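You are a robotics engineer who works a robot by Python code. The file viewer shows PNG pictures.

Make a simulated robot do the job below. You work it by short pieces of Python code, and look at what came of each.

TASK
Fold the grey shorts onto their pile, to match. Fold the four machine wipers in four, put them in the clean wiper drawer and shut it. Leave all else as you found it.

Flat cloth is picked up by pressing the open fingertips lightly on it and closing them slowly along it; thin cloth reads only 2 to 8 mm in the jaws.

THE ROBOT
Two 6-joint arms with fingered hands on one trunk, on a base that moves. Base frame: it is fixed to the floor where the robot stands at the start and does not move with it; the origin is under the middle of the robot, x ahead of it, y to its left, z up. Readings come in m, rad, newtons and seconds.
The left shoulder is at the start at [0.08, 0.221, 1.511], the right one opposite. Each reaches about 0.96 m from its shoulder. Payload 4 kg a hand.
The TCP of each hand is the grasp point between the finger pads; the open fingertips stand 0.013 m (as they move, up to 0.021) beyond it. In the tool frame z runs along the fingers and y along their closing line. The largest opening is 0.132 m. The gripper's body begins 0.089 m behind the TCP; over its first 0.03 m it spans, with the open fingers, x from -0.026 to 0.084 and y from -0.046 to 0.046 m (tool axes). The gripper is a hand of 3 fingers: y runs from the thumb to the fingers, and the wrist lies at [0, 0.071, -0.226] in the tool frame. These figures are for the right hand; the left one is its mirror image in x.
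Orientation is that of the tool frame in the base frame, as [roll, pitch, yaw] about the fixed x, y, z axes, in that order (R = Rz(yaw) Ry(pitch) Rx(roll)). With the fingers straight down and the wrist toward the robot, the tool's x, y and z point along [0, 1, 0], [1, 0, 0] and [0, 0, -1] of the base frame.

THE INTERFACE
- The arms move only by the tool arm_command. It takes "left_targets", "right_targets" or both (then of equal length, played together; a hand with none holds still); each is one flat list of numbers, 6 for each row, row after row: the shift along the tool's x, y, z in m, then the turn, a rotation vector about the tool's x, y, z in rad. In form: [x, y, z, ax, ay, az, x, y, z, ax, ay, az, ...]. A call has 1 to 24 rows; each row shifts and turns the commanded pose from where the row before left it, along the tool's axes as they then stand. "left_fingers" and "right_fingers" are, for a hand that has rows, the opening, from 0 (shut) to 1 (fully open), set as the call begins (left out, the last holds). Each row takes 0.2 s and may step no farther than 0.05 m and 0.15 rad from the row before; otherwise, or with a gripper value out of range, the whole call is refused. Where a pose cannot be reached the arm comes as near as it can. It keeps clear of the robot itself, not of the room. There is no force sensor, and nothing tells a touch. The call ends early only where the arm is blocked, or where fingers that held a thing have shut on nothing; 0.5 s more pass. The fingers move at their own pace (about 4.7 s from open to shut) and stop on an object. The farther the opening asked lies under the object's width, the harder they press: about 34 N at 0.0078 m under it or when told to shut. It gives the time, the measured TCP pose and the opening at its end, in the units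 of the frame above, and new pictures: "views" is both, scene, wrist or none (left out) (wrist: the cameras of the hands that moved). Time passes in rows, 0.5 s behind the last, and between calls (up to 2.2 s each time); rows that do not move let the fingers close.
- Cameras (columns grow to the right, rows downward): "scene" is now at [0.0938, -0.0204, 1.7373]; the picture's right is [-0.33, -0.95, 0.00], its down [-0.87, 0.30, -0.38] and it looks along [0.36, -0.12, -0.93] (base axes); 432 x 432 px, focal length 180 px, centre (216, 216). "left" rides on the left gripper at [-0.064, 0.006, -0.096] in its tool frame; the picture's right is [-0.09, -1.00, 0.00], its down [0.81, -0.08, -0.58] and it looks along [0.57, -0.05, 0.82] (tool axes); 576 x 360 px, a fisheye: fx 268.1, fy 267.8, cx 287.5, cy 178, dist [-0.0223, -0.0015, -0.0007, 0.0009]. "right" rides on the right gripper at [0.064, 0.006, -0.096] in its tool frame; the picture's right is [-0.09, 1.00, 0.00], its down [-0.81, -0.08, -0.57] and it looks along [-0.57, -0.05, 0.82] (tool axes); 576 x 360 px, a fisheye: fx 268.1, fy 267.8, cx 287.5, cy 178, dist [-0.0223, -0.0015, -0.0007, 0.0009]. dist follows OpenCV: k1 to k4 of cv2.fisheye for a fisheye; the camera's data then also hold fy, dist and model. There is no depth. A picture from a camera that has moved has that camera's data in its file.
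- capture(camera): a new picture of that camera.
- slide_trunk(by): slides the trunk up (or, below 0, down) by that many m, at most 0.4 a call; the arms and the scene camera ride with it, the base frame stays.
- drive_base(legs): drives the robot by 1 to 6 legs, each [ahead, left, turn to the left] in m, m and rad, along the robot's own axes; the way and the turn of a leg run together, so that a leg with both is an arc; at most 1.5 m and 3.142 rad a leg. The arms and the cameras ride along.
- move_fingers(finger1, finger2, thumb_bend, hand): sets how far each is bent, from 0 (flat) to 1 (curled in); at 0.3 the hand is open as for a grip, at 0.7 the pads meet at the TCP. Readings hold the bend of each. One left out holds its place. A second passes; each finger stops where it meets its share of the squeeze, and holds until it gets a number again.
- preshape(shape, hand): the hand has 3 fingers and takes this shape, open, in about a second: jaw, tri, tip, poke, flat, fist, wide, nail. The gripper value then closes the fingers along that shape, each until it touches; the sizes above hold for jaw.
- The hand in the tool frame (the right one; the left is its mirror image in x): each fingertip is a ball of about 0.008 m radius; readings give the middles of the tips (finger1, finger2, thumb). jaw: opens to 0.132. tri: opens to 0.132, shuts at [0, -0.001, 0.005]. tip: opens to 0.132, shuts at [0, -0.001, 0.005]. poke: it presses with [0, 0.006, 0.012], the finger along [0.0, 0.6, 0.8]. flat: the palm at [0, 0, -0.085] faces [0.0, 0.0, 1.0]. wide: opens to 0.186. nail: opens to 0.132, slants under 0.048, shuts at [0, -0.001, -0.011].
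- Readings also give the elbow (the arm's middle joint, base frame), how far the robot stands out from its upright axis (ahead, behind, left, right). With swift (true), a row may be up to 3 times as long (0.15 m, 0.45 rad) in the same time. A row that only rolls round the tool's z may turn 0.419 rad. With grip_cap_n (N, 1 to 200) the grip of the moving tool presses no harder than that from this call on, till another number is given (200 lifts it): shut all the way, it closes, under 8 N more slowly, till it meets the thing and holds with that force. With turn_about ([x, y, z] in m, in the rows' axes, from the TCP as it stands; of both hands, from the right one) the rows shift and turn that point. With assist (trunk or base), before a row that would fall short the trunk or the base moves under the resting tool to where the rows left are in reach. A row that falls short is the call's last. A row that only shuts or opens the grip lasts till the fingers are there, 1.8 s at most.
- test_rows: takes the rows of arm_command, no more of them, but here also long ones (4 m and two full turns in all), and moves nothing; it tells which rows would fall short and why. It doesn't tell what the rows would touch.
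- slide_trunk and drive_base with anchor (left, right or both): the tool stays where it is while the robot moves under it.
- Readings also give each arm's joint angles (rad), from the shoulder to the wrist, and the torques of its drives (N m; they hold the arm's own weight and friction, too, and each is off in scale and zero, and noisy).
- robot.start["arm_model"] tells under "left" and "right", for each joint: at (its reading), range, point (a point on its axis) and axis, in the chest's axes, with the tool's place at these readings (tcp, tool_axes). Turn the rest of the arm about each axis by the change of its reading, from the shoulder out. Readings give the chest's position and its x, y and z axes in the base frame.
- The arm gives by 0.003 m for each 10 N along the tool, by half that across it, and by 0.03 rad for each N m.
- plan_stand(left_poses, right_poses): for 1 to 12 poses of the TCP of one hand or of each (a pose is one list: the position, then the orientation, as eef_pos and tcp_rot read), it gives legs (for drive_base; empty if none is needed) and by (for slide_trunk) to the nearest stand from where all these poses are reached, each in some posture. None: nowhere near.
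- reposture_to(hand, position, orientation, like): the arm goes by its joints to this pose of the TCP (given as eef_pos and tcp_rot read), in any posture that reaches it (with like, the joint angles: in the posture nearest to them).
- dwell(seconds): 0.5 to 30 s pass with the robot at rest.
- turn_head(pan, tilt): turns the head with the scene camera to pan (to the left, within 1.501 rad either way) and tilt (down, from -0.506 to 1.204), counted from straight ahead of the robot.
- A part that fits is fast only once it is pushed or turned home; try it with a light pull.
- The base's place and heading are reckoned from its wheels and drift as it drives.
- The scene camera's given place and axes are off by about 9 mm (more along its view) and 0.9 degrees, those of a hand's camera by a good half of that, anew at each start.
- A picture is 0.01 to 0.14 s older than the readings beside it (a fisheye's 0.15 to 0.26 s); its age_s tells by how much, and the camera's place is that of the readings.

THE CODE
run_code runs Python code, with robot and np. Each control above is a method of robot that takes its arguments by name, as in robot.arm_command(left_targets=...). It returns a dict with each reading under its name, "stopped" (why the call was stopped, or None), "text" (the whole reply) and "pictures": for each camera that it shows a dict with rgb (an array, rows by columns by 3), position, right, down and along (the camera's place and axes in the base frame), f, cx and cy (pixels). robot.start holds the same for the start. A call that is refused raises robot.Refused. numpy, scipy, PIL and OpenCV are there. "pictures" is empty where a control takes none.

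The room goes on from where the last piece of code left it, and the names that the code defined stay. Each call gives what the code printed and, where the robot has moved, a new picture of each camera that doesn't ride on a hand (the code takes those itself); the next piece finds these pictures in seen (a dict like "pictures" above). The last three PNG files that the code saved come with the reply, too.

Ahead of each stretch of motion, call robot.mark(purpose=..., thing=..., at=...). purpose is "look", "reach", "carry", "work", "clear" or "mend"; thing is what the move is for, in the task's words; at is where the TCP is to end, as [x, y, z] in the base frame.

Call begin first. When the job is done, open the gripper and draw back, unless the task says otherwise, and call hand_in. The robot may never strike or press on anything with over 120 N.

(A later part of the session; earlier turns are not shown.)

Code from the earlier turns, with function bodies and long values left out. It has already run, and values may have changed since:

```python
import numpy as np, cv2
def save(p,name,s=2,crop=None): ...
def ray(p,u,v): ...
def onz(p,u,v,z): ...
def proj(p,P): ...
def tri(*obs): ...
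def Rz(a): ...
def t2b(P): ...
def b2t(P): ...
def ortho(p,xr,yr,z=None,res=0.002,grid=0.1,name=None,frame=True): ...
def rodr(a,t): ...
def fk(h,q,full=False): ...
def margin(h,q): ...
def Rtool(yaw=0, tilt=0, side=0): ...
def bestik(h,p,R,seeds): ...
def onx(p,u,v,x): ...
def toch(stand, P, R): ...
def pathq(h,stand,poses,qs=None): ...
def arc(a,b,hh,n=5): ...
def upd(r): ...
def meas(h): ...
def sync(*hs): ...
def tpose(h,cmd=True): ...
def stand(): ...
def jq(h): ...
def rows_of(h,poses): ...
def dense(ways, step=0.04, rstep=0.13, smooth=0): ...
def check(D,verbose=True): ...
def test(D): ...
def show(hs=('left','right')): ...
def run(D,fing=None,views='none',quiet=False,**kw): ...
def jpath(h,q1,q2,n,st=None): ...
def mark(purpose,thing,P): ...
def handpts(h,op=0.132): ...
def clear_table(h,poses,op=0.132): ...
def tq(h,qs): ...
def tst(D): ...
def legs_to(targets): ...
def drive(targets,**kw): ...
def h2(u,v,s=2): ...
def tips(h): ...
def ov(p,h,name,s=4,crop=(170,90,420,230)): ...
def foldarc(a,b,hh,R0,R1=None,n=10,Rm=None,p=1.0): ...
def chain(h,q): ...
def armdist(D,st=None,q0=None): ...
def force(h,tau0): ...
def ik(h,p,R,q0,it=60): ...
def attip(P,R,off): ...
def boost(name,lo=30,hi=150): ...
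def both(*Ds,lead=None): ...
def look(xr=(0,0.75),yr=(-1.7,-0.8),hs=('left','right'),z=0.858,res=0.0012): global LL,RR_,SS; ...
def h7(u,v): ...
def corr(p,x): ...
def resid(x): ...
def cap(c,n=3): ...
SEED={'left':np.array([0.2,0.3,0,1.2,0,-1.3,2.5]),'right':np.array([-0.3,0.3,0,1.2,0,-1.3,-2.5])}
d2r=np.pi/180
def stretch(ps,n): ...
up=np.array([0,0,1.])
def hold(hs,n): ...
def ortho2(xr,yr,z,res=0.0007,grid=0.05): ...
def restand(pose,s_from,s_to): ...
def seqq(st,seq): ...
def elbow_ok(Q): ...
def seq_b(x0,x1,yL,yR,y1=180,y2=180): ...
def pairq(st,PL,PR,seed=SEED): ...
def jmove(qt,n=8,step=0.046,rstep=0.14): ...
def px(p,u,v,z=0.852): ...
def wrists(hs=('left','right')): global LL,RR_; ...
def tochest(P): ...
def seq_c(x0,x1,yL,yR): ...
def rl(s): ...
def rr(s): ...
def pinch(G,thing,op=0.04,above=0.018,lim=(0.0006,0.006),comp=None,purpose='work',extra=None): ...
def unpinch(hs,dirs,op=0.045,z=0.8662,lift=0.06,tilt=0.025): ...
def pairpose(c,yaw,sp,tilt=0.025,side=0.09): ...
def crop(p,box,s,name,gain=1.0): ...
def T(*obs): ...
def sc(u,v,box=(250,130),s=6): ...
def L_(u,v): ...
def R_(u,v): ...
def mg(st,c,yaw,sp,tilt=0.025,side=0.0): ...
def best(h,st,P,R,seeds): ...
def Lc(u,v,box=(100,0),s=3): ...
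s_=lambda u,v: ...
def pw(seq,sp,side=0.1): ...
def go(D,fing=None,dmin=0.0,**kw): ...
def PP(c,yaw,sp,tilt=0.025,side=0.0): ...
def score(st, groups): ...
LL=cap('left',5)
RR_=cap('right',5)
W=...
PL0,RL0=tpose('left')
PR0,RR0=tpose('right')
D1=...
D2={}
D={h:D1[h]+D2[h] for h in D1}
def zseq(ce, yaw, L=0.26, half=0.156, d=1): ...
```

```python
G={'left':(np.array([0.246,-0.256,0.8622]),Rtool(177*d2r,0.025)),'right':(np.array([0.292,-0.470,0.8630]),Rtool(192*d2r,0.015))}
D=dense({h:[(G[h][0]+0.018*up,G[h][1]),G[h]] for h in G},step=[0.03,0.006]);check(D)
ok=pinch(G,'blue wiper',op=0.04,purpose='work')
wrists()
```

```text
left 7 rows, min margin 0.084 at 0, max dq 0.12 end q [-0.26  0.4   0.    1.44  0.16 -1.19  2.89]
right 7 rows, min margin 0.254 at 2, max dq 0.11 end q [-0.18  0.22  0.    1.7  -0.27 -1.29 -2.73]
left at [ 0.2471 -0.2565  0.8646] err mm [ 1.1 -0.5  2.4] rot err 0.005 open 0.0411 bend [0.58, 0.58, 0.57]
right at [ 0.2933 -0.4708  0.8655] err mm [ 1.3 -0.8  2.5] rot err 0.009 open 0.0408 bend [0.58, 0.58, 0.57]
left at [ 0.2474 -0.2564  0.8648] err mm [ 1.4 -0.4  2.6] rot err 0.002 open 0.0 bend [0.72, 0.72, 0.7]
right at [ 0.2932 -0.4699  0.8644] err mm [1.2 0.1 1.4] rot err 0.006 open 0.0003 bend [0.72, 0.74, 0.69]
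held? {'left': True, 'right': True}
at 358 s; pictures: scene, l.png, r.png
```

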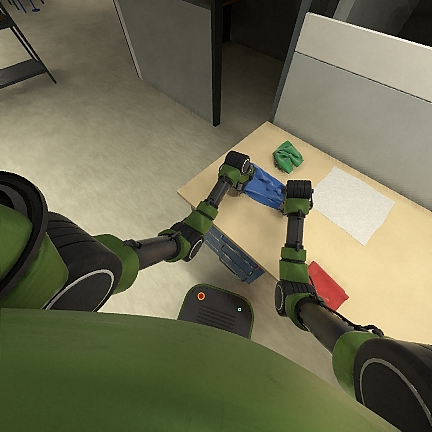

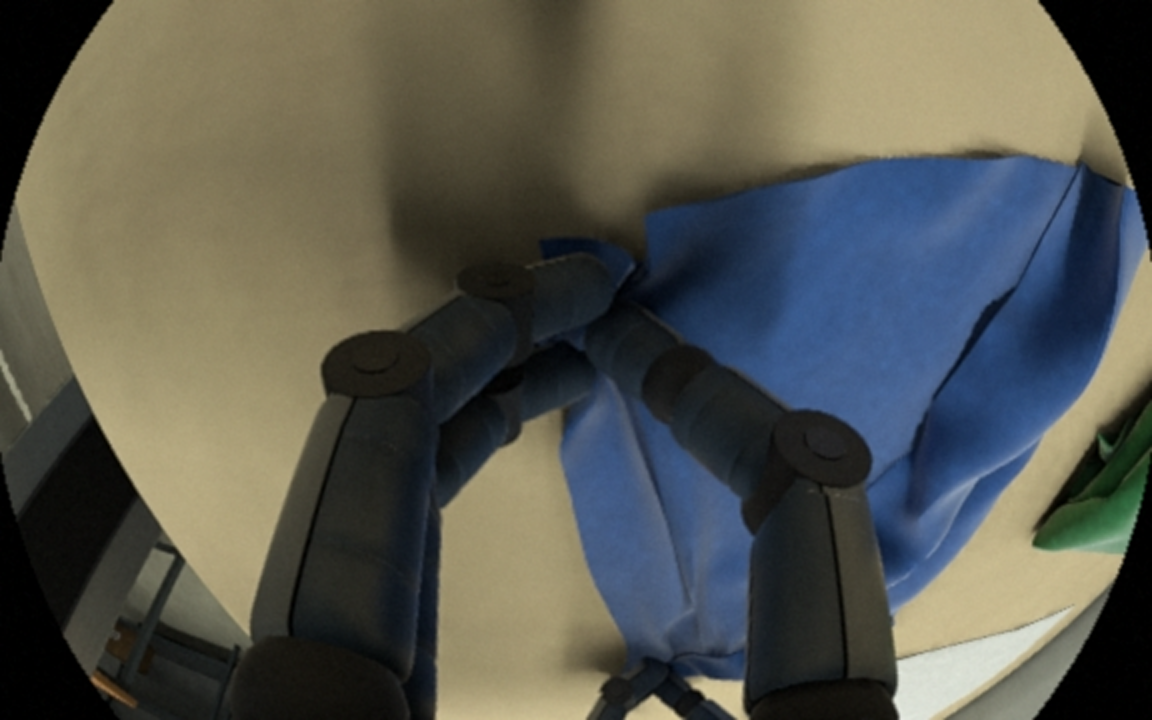

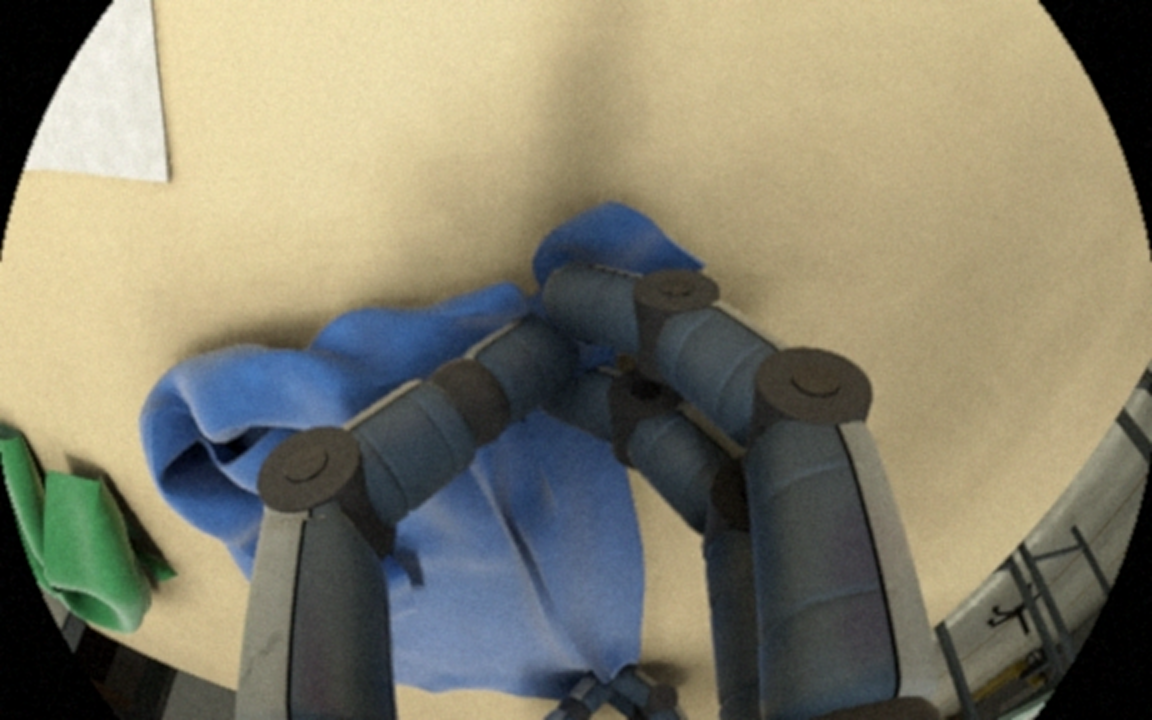

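```python
W={'left':[(np.array([0.25,-0.252,0.90]),Rtool(176*d2r,-0.05))],'right':[(np.array([0.293,-0.467,0.90]),Rtool(189*d2r,-0.05))]}
W2=pw([((0.29,-0.355,1.03),176,-0.35),((0.25,-0.35,1.15),168,-0.55),((0.16,-0.345,1.185),165,-0.62)],0.221,side=0)
W={h:W[h]+W2[h] for h in W}
D=dense(W,step=[0.015,0.028,0.03,0.03],smooth=1)
mark('work','blue wiper',(0.16,-0.345,1.185))
go(D)
wrists();SS=cap('scene');crop(SS,(190,80,350,240),5,'s.png',1.3)
```

```text
left 16 rows, min margin 0.121 at 0, max dq 0.08 end q [ 0.    0.42  0.    2.26  0.69 -1.47  2.85]
right 16 rows, min margin 0.202 at 15, max dq 0.10 end q [-0.87  0.39  0.    2.31 -1.47 -1.8  -2.69]
every row is in reach armdist 0.207
left at [ 0.1886 -0.2372  1.1843] err mm [ 0.   1.  -0.7] rot err 0.006 open 0.0 bend [0.72, 0.72, 0.71]
right at [ 0.1323 -0.4509  1.1843] err mm [ 0.9  0.9 -0.7] rot err 0.004 open 0.0 bend [0.72, 0.75, 0.78]
at 364 s; pictures: scene, l.png, r.png, s.png
```

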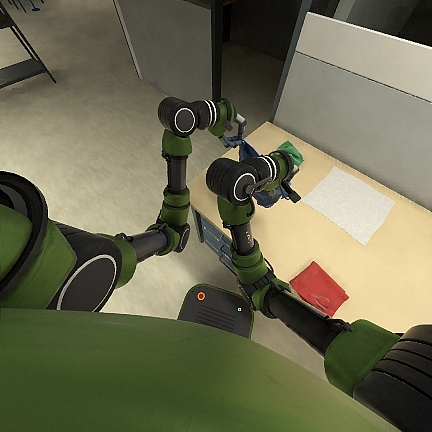

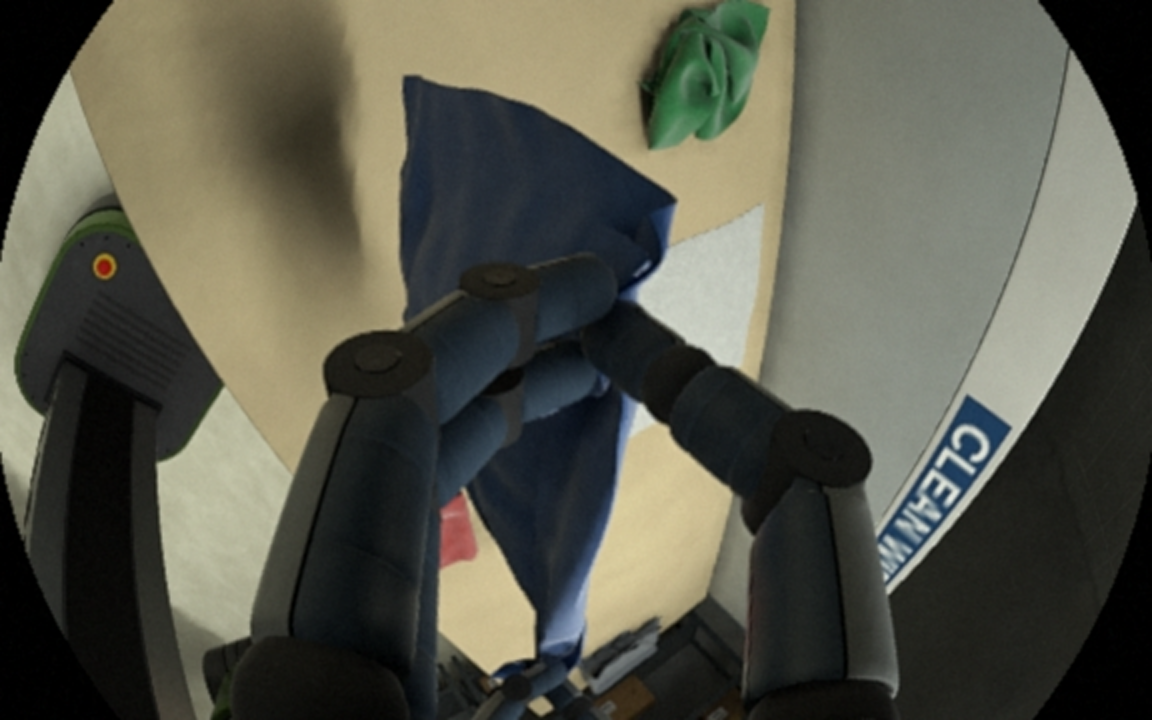

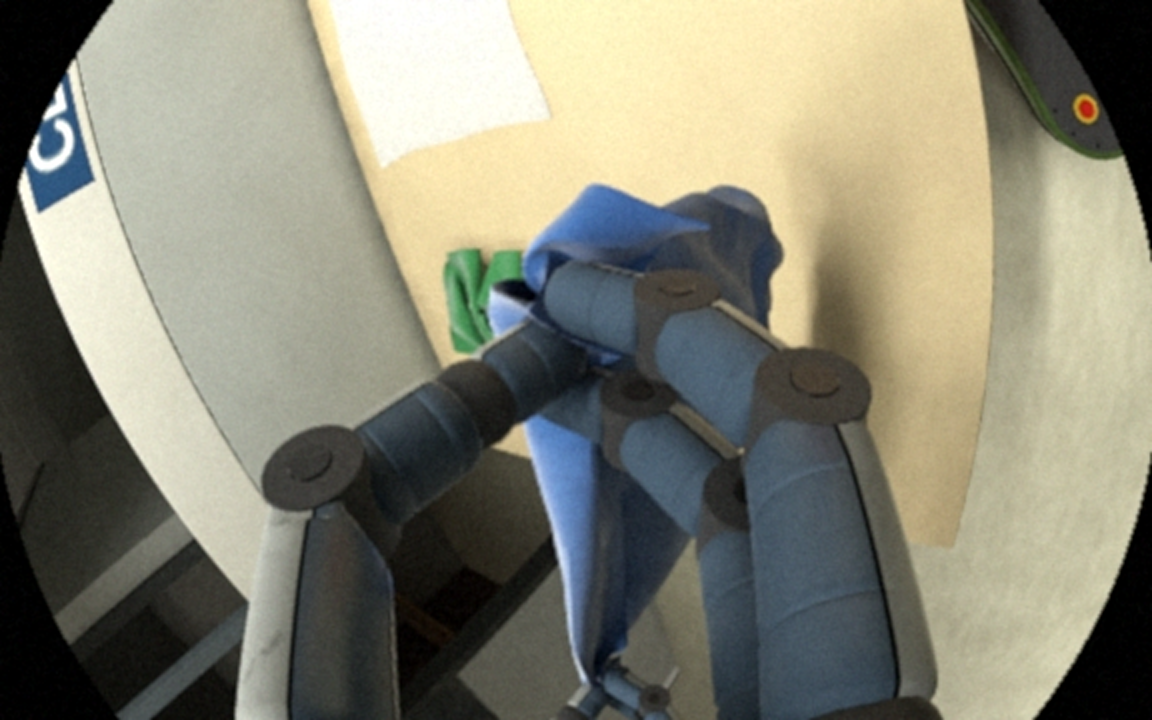

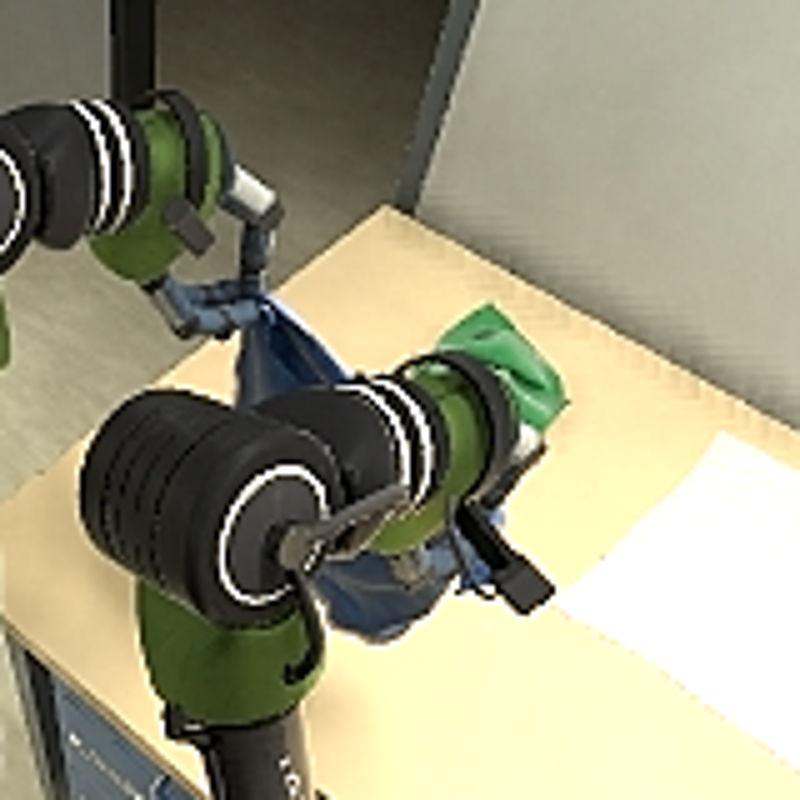

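```python
Z=zseq((0.17,-0.35),165)
W=pw(Z[1:4],0.222,side=0)
D=dense(W,step=0.024,smooth=1)
mark('work','blue wiper',Z[3][0])
go(D)
wrists();look((0.0,0.5),(-0.65,-0.05),res=0.0008)
```

```text
left 12 rows, min margin 0.193 at 0, max dq 0.13 end q [-0.27  0.6   0.    1.37  0.38 -1.13  2.7 ]
right 12 rows, min margin 0.204 at 0, max dq 0.08 end q [-0.28  0.23  0.    1.95 -0.73 -1.57 -2.39]
every row is in reach armdist 0.200
left at [ 0.3498 -0.2824  0.9704] err mm [ 1.4  0.5 -1.1] rot err 0.006 open 0.0 bend [0.72, 0.72, 0.71]
right at [ 0.2925 -0.4971  0.9708] err mm [ 1.5  0.2 -0.7] rot err 0.004 open 0.0 bend [0.72, 0.75, 0.78]
at 368 s; pictures: scene, l.png, r.png, o.png
```

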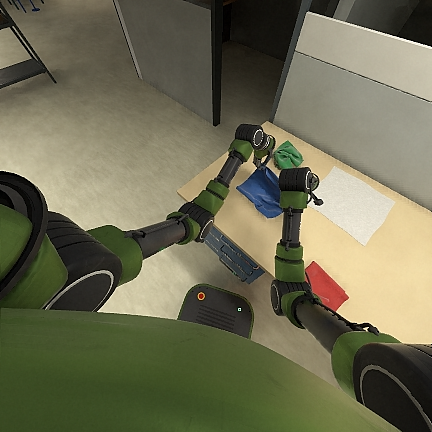

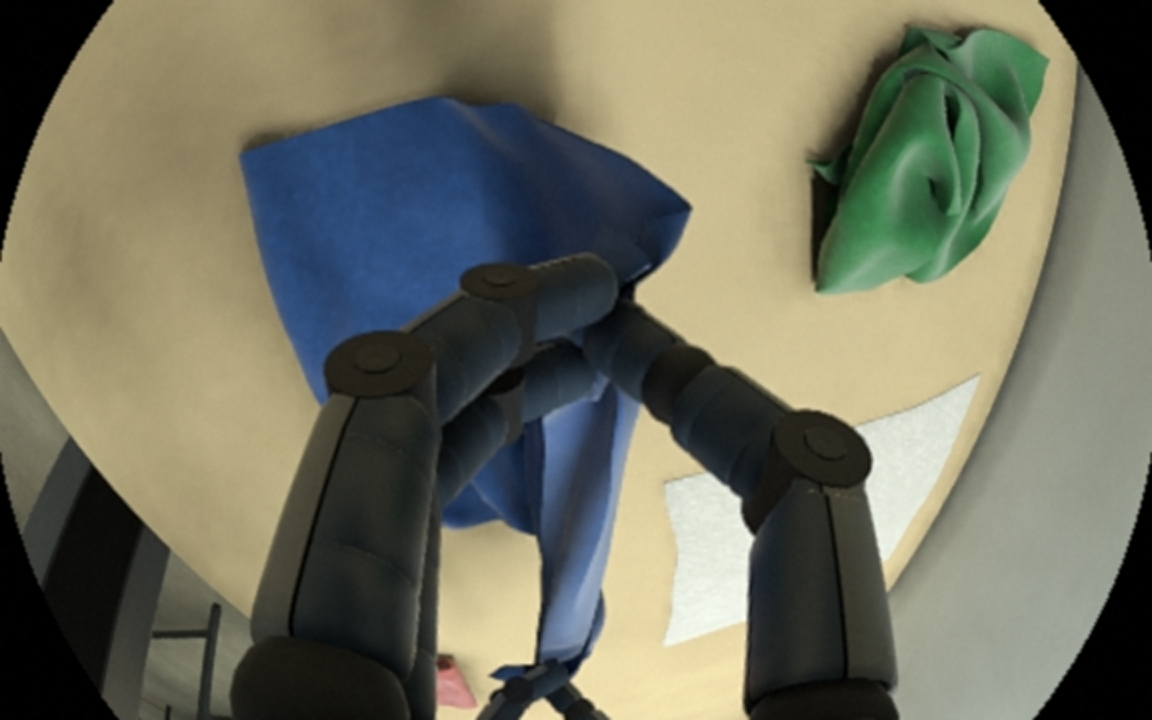

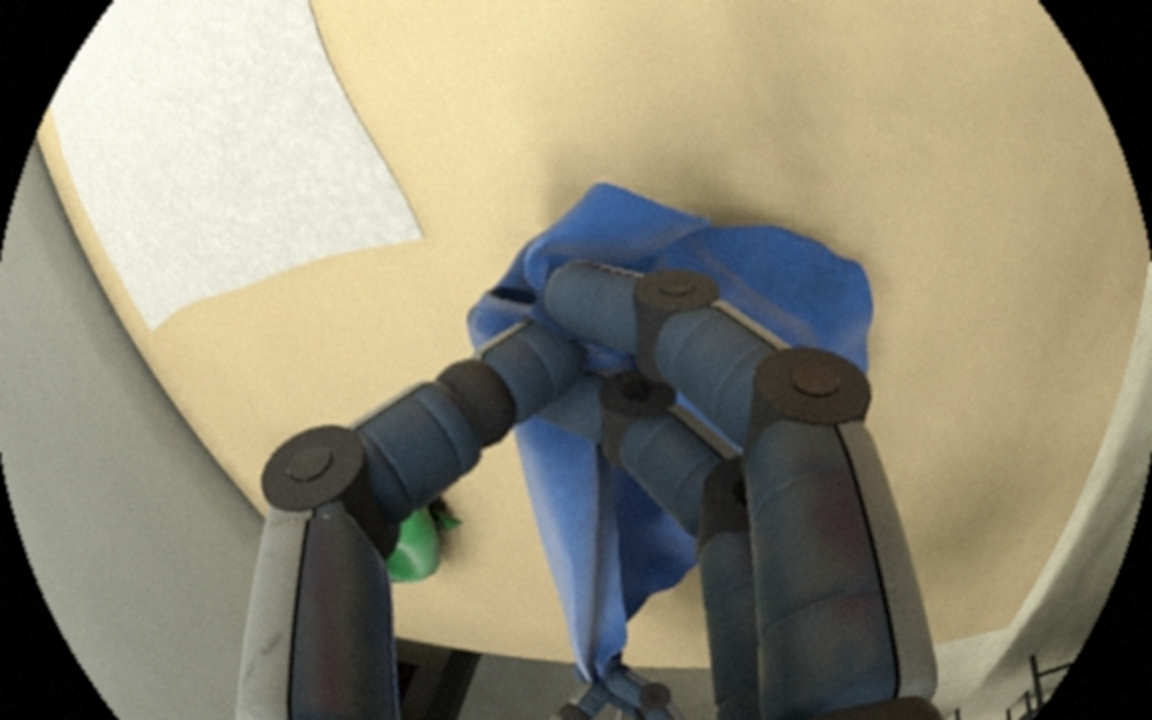

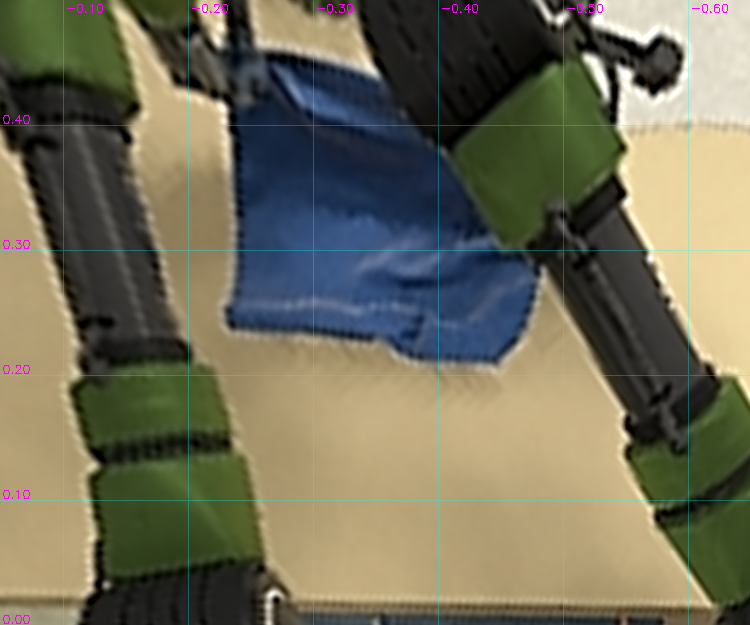

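```python
SB={'left':np.array([0.2,0.3,0,1.2,0,-1.3,-2.2]),'right':np.array([-0.3,0.3,0,1.2,0,-1.3,2.2])}
def seqq2(st,seq,sd=SEED):
    out=[]
    for PL,PR in seq:
        o=pairq(st,PL,PR,sd)
        if o is None: out.append(None);continue
        sd=o[2];out.append((round(float(o[0]),2),round(float(min(sd['left'][3],sd['right'][3])),2),round(float(o[1]),2)))
    return out
yaw=165;t=np.array([-np.cos(yaw*d2r),-np.sin(yaw*d2r),0]);n=np.array([np.sin(yaw*d2r),-np.cos(yaw*d2r),0])
for cf in [(0.11,-0.43),(0.12,-0.41)]:
    cf=np.array([cf[0],cf[1],0.8665])
    S=[(cf+0.30*t+up*0.30,yaw,-0.6),(cf+0.27*t+up*0.25,yaw,-0.55),(cf+0.15*t+up*0.12,yaw,-0.3),(cf+0.04*t+up*0.025,yaw,-0.05),(cf,yaw,0.025)]
    print(cf,seqq2(stand(),[PP(c,y,0.222,tl) for c,y,tl in S]))
    X=cf+0.137*n-0.04*t;c2=X+0.16*t-0.035*n;print('X',X.round(3),'B',(X+0.32*t).round(3))
    ce=(X+0.16*t)[:2]
    print(seqq2(stand(),[PP((c2[0],c2[1],0.8625),yaw+90,0.265)]+[PP(c,y,0.265,tl) for c,y,tl in zseq(ce,yaw+90,d=-1)],SB))
```

```text
[ 0.11   -0.43    0.8665] [(0.1, 1.47, 0.22), (0.11, 1.55, 0.22), (0.15, 1.75, 0.21), (0.19, 1.83, 0.21), (0.21, 1.86, 0.21)]
X [ 0.107 -0.287  0.866] B [ 0.416 -0.37   0.866]
[(0.26, 1.15, 0.19), (0.23, 1.66, 0.21), (0.2, 1.68, 0.2), (0.04, 1.76, 0.18), None, (0.0, 1.62, 0.17), (0.11, 1.41, 0.18), (0.22, 1.22, 0.18)]
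[ 0.12   -0.41    0.8665] [(0.14, 1.43, 0.22), (0.15, 1.5, 0.21), (0.19, 1.7, 0.21), (0.23, 1.78, 0.21), (0.25, 1.82, 0.21)]
X [ 0.117 -0.267  0.866] B [ 0.426 -0.35   0.866]
[(0.29, 1.04, 0.19), (0.26, 1.58, 0.21), (0.24, 1.61, 0.2), (0.08, 1.7, 0.19), None, (0.04, 1.55, 0.17), (0.15, 1.33, 0.18), (0.26, 1.12, 0.19)]
at 368 s; pictures: none, as the robot has not moved
```

```python
def tn(yaw): return np.array([-np.cos(yaw*d2r),-np.sin(yaw*d2r),0]),np.array([np.sin(yaw*d2r),-np.cos(yaw*d2r),0])
def mm(o): return None if any(v is None for v in o) else (min(v[0] for v in o),min(v[1] for v in o),min(v[2] for v in o))
for y1 in (240,248,255):
  for ce in [(0.25,-0.28),(0.25,-0.22),(0.28,-0.26),(0.22,-0.2)]:
    t1,n1=tn(y1)
    a=mm(seqq2(stand(),[PP(c,y,0.265,tl) for c,y,tl in zseq(ce,y1,d=-1)],SB))
    e=np.array([ce[0],ce[1],0.8635])-0.08*t1+0.16*n1   # near short end
    t2,n2=tn(y1-90)
    b=mm(seqq2(stand(),[PP(e+0.035*t2,y1-90,0.11,0.025,0.03)]))
    print(y1,ce,a,e.round(2),b)
```

```text
240 (0.25, -0.28) (0.19, 1.37, 0.23) [ 0.07 -0.27  0.86] (0.08, 1.65, 0.08)
240 (0.25, -0.22) (0.18, 1.19, 0.24) [ 0.07 -0.21  0.86] (0.11, 1.43, 0.07)
240 (0.28, -0.26) (0.25, 1.19, 0.23) [ 0.1  -0.25  0.86] (0.13, 1.54, 0.08)
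240 (0.22, -0.2) (0.12, 1.24, 0.25) [ 0.04 -0.19  0.86] (0.09, 1.38, 0.07)
248 (0.25, -0.28) (0.07, 1.25, 0.21) [ 0.07 -0.29  0.86] (0.17, 1.75, 0.1)
248 (0.25, -0.22) (0.17, 1.06, 0.22) [ 0.07 -0.23  0.86] (0.19, 1.54, 0.09)
248 (0.28, -0.26) (0.13, 1.05, 0.21) [ 0.1  -0.27  0.86] (0.22, 1.64, 0.1)
248 (0.22, -0.2) (0.19, 1.12, 0.23) [ 0.04 -0.21  0.86] (0.15, 1.5, 0.08)
255 (0.25, -0.28) None [ 0.07 -0.32  0.86] (0.26, 1.82, 0.11)
255 (0.25, -0.22) (0.07, 0.91, 0.2) [ 0.07 -0.26  0.86] (0.26, 1.63, 0.1)
255 (0.28, -0.26) (0.04, 0.9, 0.18) [ 0.1  -0.3   0.86] (0.3, 1.72, 0.11)
255 (0.22, -0.2) (0.08, 0.98, 0.21) [ 0.04 -0.24  0.86] (0.23, 1.6, 0.1)
at 368 s; pictures: none, as the robot has not moved
```

```python
cf=np.array([0.12,-0.41,0.8665]);yaw=165
S=[(np.array([0.345,-0.42,1.07]),yaw,-0.4),(cf+0.295*t+up*0.30,yaw,-0.6),(cf+0.275*t+up*0.255,yaw,-0.55),(cf+0.15*t+up*0.12,yaw,-0.3),(cf+0.045*t+up*0.025,yaw,-0.05),(cf+up*0.003,yaw,0.025)]
D=dense(pw(S,0.222,side=0),step=0.028,smooth=1)
mark('mend','blue wiper',cf)
go(D)
wrists();look((0.0,0.5),(-0.75,-0.15),res=0.0008)
```

```text
left 24 rows, min margin 0.140 at 8, max dq 0.05 end q [-0.29  0.14  0.    1.82  0.26 -1.34  2.75]
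right 24 rows, min margin 0.255 at 8, max dq 0.06 end q [-0.53 -0.17  0.    2.17 -0.64 -1.71 -2.09]
every row is in reach armdist 0.205
left at [ 0.15   -0.3021  0.8689] err mm [ 1.3  0.7 -0.6] rot err 0.008 open 0.0 bend [0.72, 0.72, 0.71]
right at [ 0.0924 -0.5166  0.8699] err mm [1.2 0.6 0.4] rot err 0.005 open 0.0 bend [0.72, 0.75, 0.78]
at 373 s; pictures: scene, l.png, r.png, o.png
```

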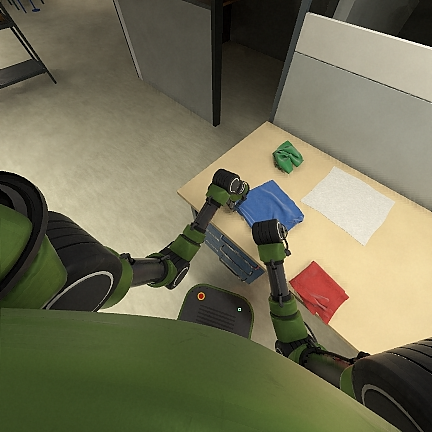

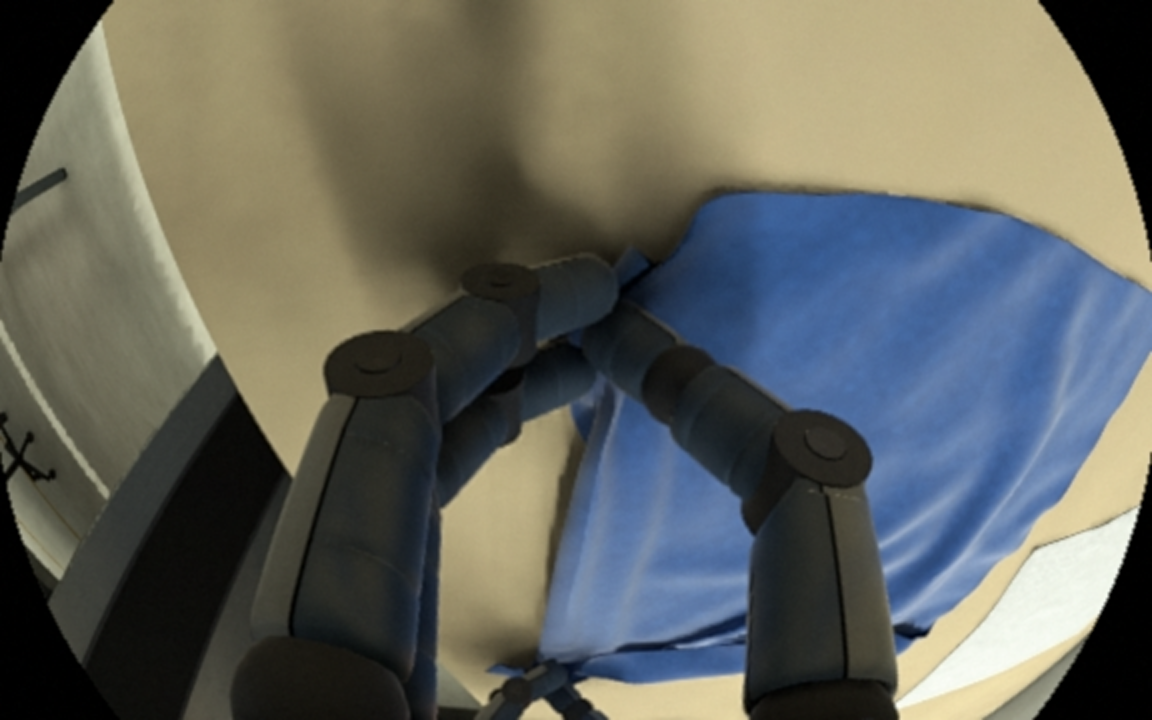

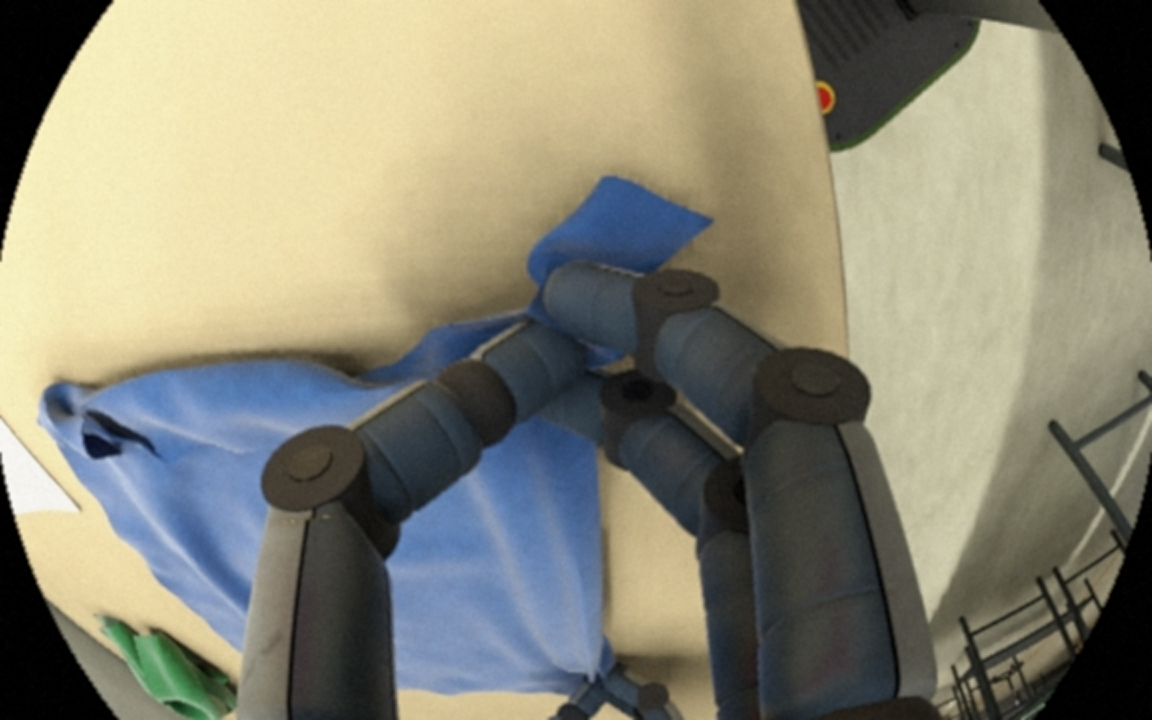

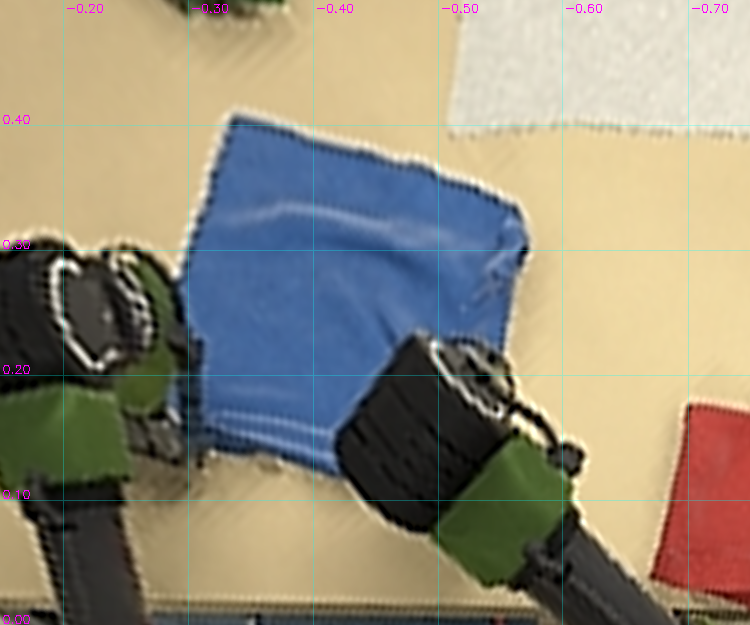

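```python
S=[(cf-0.005*t+up*0.042,yaw,0.1),(cf+0.012*t+up*0.026,yaw,0.12),(cf+0.04*t+up*0.002,yaw,0.05)]
D=dense(pw(S,0.218,side=0),step=0.014)
mark('mend','blue wiper',cf+0.04*t)
go(D)
wrists()
```

```text
left 8 rows, min margin 0.204 at 4, max dq 0.06 end q [-0.34  0.25  0.    1.68  0.23 -1.32  2.78]
right 8 rows, min margin 0.160 at 2, max dq 0.05 end q [-0.4  -0.12  0.    2.12 -0.57 -1.66 -2.19]
every row is in reach armdist 0.205
left at [ 0.1879 -0.3144  0.8682] err mm [ 1.1  0.7 -0.3] rot err 0.006 open 0.0 bend [0.72, 0.72, 0.71]
right at [ 0.1318 -0.5249  0.8687] err mm [1.4 0.8 0.2] rot err 0.003 open 0.0 bend [0.72, 0.75, 0.78]
at 376 s; pictures: scene, l.png, r.png
```

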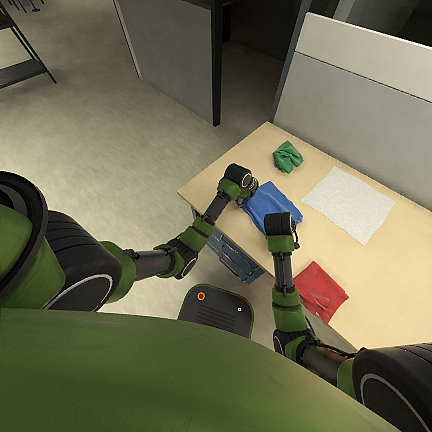

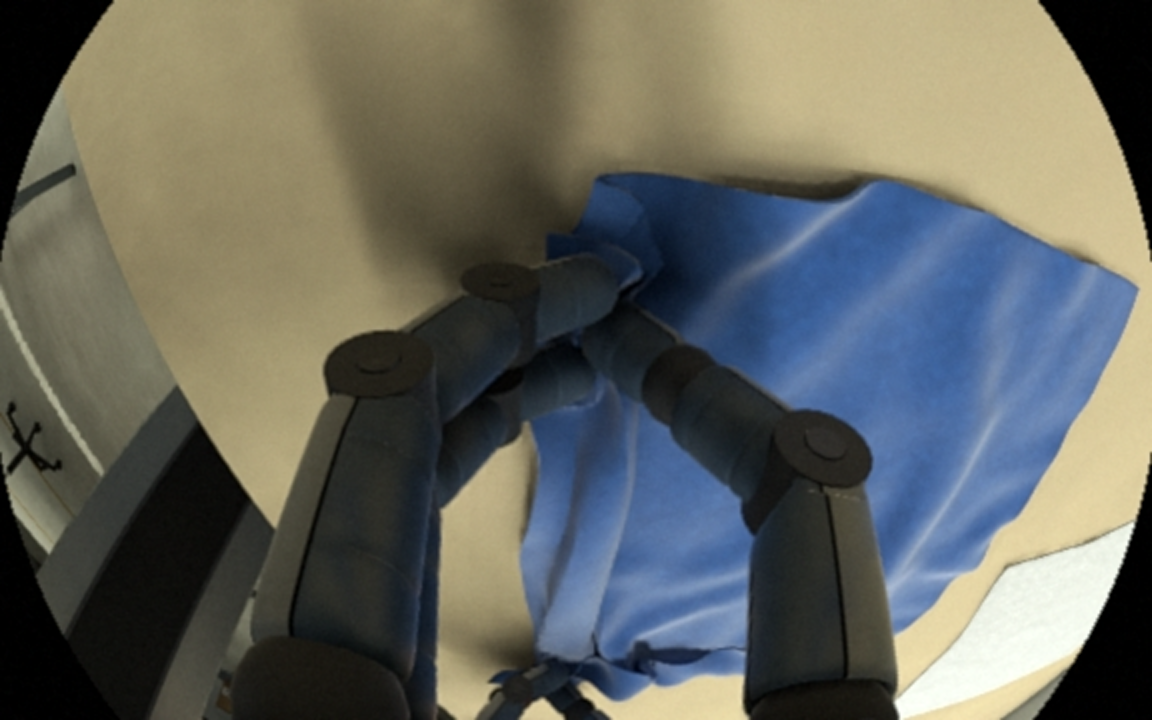

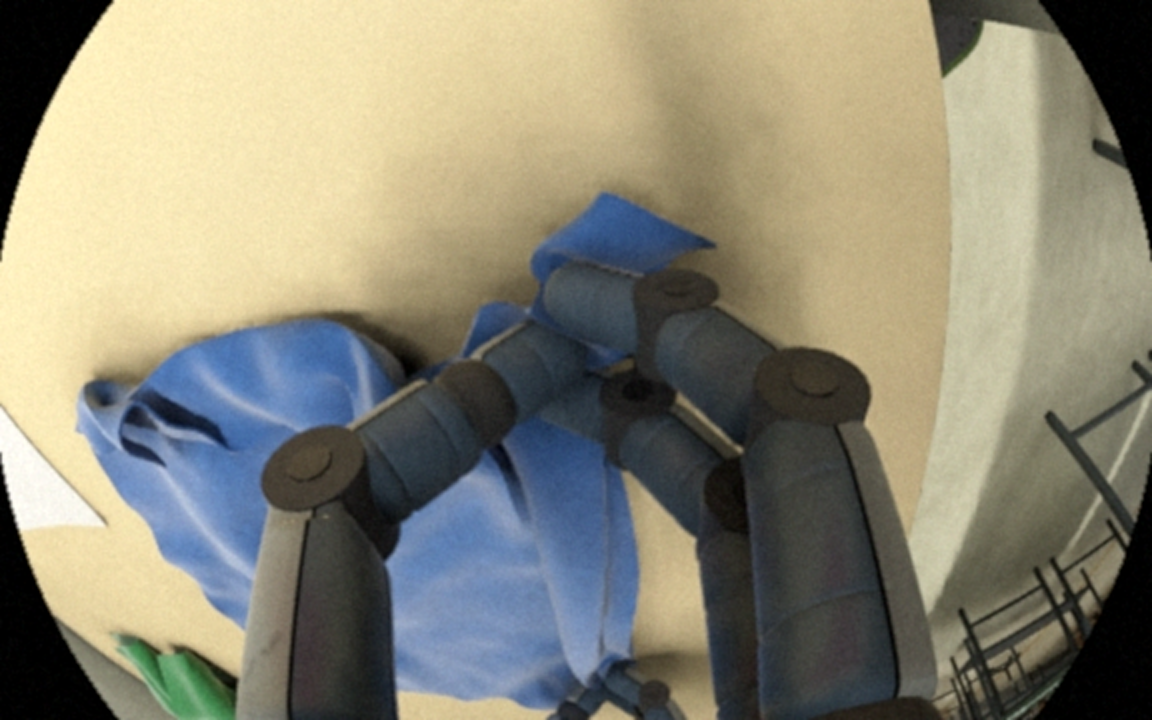

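```python
S=[(cf+0.005*t+up*0.0,yaw,0.0)]
D1=dense(pw(S,0.218,side=0),step=0.012)
k=8;D2=pw([(cf+(0.005-0.026*min(1,(i+1)/k))*t+up*(-0.0022),yaw,-0.06) for i in range(k+1)]+[(cf-0.021*t+up*d,yaw,-0.06) for d in (0.008,0.03,0.06,0.09)],0.218,side=0)
go(D1,quiet=True)
mark('clear','blue wiper',cf+0.09*up)
go(D2,fing={'left':0.044,'right':0.044})
wrists();ortho2((0.04,0.46),(-0.64,-0.22),0.853,res=0.0007)
```

```text
left 3 rows, min margin 0.229 at 0, max dq 0.06 end q [-0.3   0.13  0.    1.82  0.27 -1.31  2.75]
right 3 rows, min margin 0.318 at 2, max dq 0.05 end q [-0.53 -0.17  0.    2.15 -0.66 -1.69 -2.08]
every row is in reach armdist 0.202
left 13 rows, min margin 0.216 at 12, max dq 0.08 end q [-0.25  0.14  0.    2.08  0.31 -1.52  2.79]
right 13 rows, min margin 0.070 at 12, max dq 0.08 end q [-0.66 -0.09  0.    2.35 -0.8  -1.94 -2.2 ]
every row is in reach armdist 0.198
left at [ 0.1296 -0.2989  0.9556] err mm [ 1.6  0.4 -0.9] rot err 0.006 open 0.0442 bend [0.56, 0.57, 0.56]
right at [ 0.0728 -0.5088  0.9562] err mm [ 1.3  1.1 -0.3] rot err 0.004 open 0.0428 bend [0.57, 0.57, 0.57]
at 380 s; pictures: scene, l.png, r.png, o2.png
```

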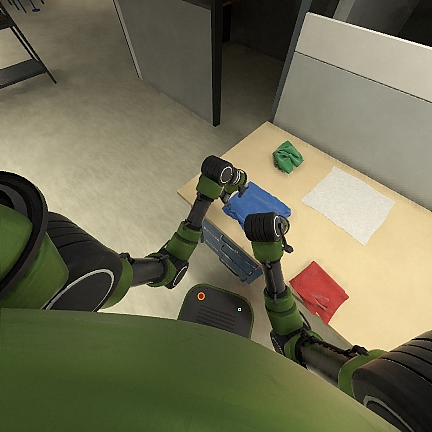

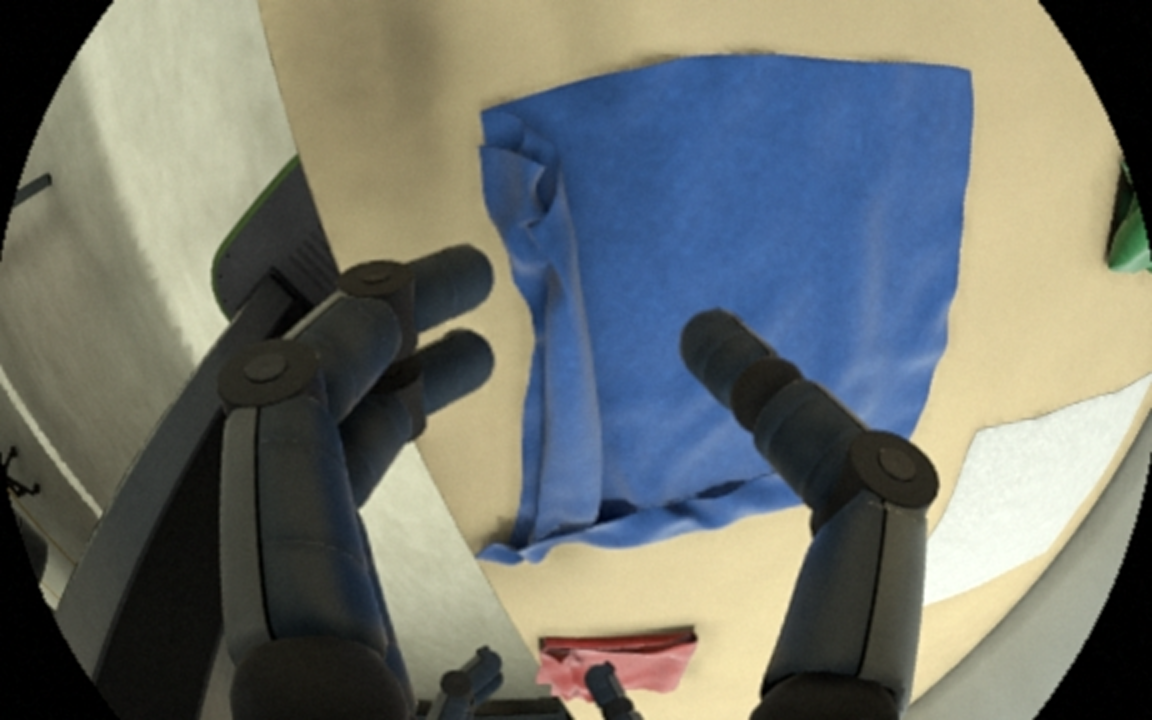

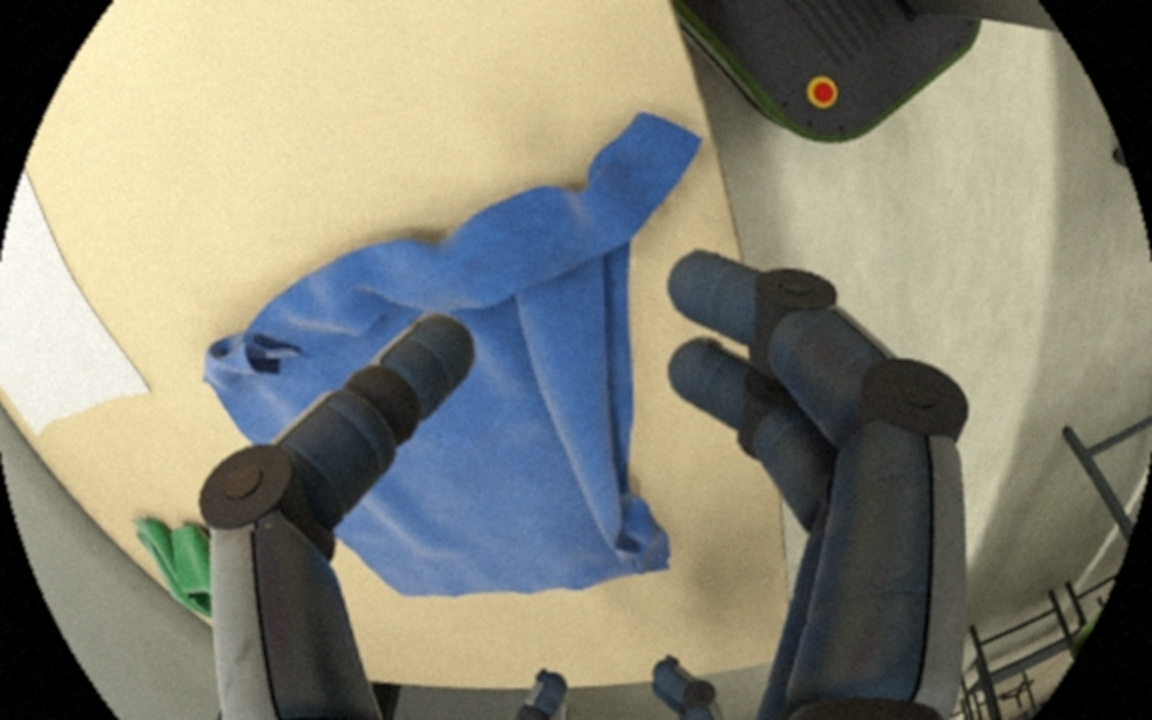

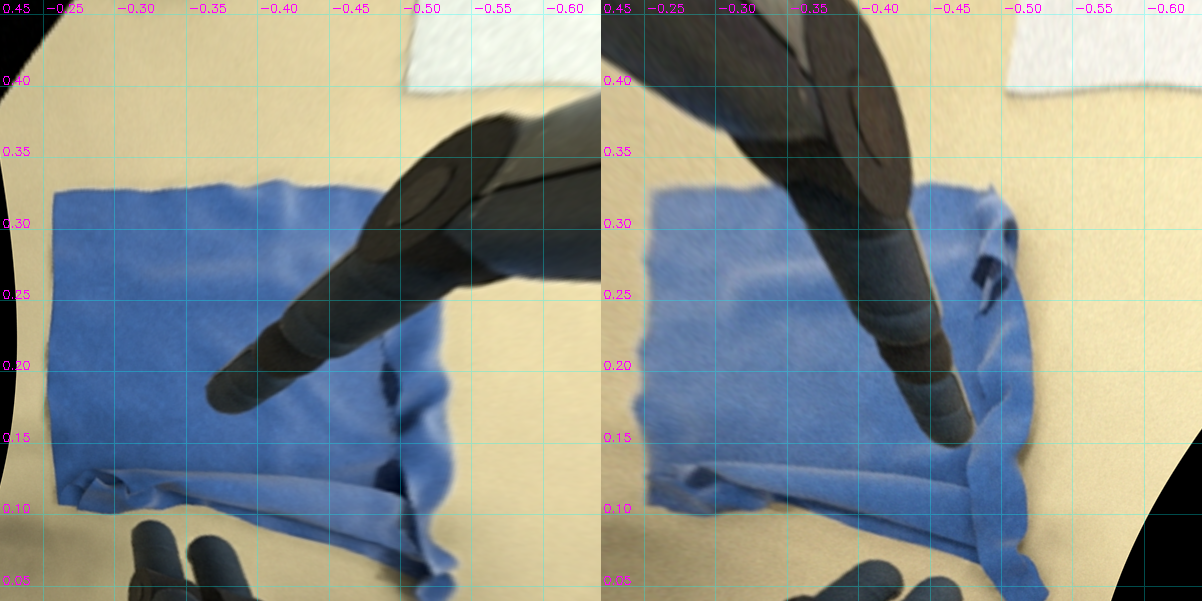

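```python
print(px(LL,971,70).round(3));crop(RR_,(85,140,185,230),8,'k.png',1.3)
G={'left':(np.array([0.306,-0.280,0.8622]),Rtool(173*d2r,0.025)),'right':(np.array([0.311,-0.456,0.8622]),Rtool(180*d2r,0.025))}
D=dense({h:[(G[h][0]+0.018*up,G[h][1]),G[h]] for h in G},step=[0.03,0.006]);check(D);print(armdist(D).min())
yaw=165
S=[(np.array([0.305,-0.366,0.90]),176,-0.05),(np.array([0.25,-0.35,1.06]),170,-0.4),(np.array([0.14,-0.325,1.19]),yaw,-0.62),(np.array([0.085,-0.32,1.165]),yaw,-0.62),(np.array([0.23,-0.36,1.02]),yaw,-0.5),(np.array([0.38,-0.40,0.885]),yaw,-0.45)]
print(seqq2(stand(),[PP(c,y,0.176,tl) for c,y,tl in S]))
```

```text
[ 0.327 -0.258  0.852]
left 13 rows, min margin 0.139 at 8, max dq 0.13 end q [-0.31  0.57  0.    1.17  0.18 -1.09  2.85]
right 13 rows, min margin 0.141 at 0, max dq 0.11 end q [-0.2   0.3   0.    1.58 -0.4  -1.34 -2.51]
0.17573684232655945
[(0.08, 1.31, 0.17), (0.18, 1.91, 0.17), (0.13, 2.19, 0.17), (0.1, 2.19, 0.16), (0.34, 1.93, 0.16), (0.58, 1.05, 0.16)]
at 380 s; pictures: k.png
```

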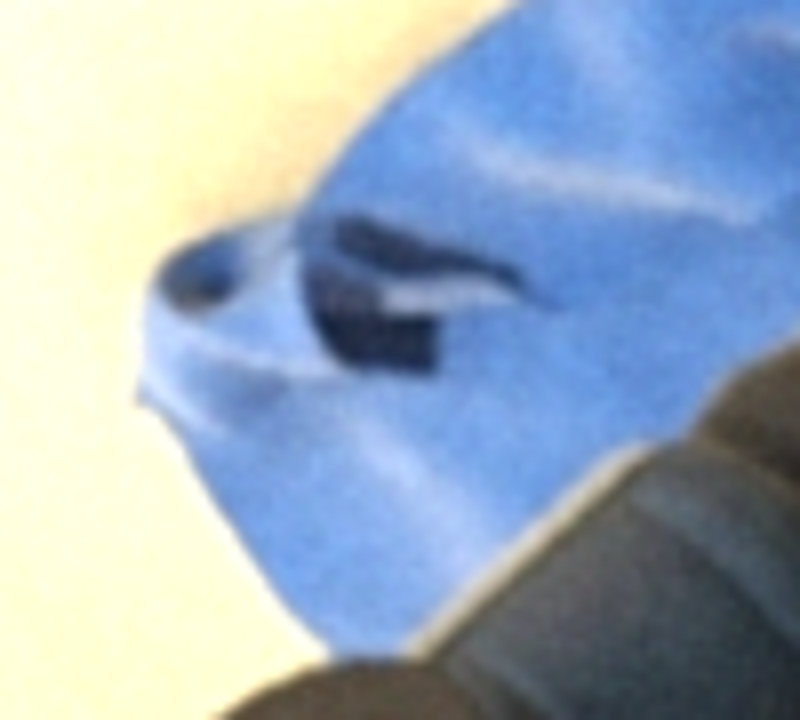

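```python
D=dense({h:[(G[h][0]+0.045*up,G[h][1])] for h in G},step=0.03)
mark('mend','blue wiper',G['left'][0])
go(D,fing={'left':0.038,'right':0.038})
LL=cap('left',4);RR_=cap('right',4);save(RR_,'r.png');crop(RR_,(190,40,370,200),6,'k.png',1.3);crop(LL,(230,230,390,360),6,'l.png',1.6)
```

```text
left 9 rows, min margin 0.126 at 8, max dq 0.11 end q [-0.31  0.58  0.    1.27  0.17 -1.21  2.88]
right 9 rows, min margin 0.134 at 0, max dq 0.10 end q [-0.2   0.33  0.    1.67 -0.39 -1.45 -2.56]
every row is in reach armdist 0.176
left at [ 0.3074 -0.2804  0.9056] err mm [ 1.4 -0.4 -1.6] rot err 0.003 open 0.0388 bend [0.59, 0.58, 0.58]
right at [ 0.3129 -0.4564  0.9063] err mm [ 1.9 -0.4 -0.9] rot err 0.007 open 0.0374 bend [0.58, 0.59, 0.59]
at 382 s; pictures: scene, r.png, k.png, l.png
```

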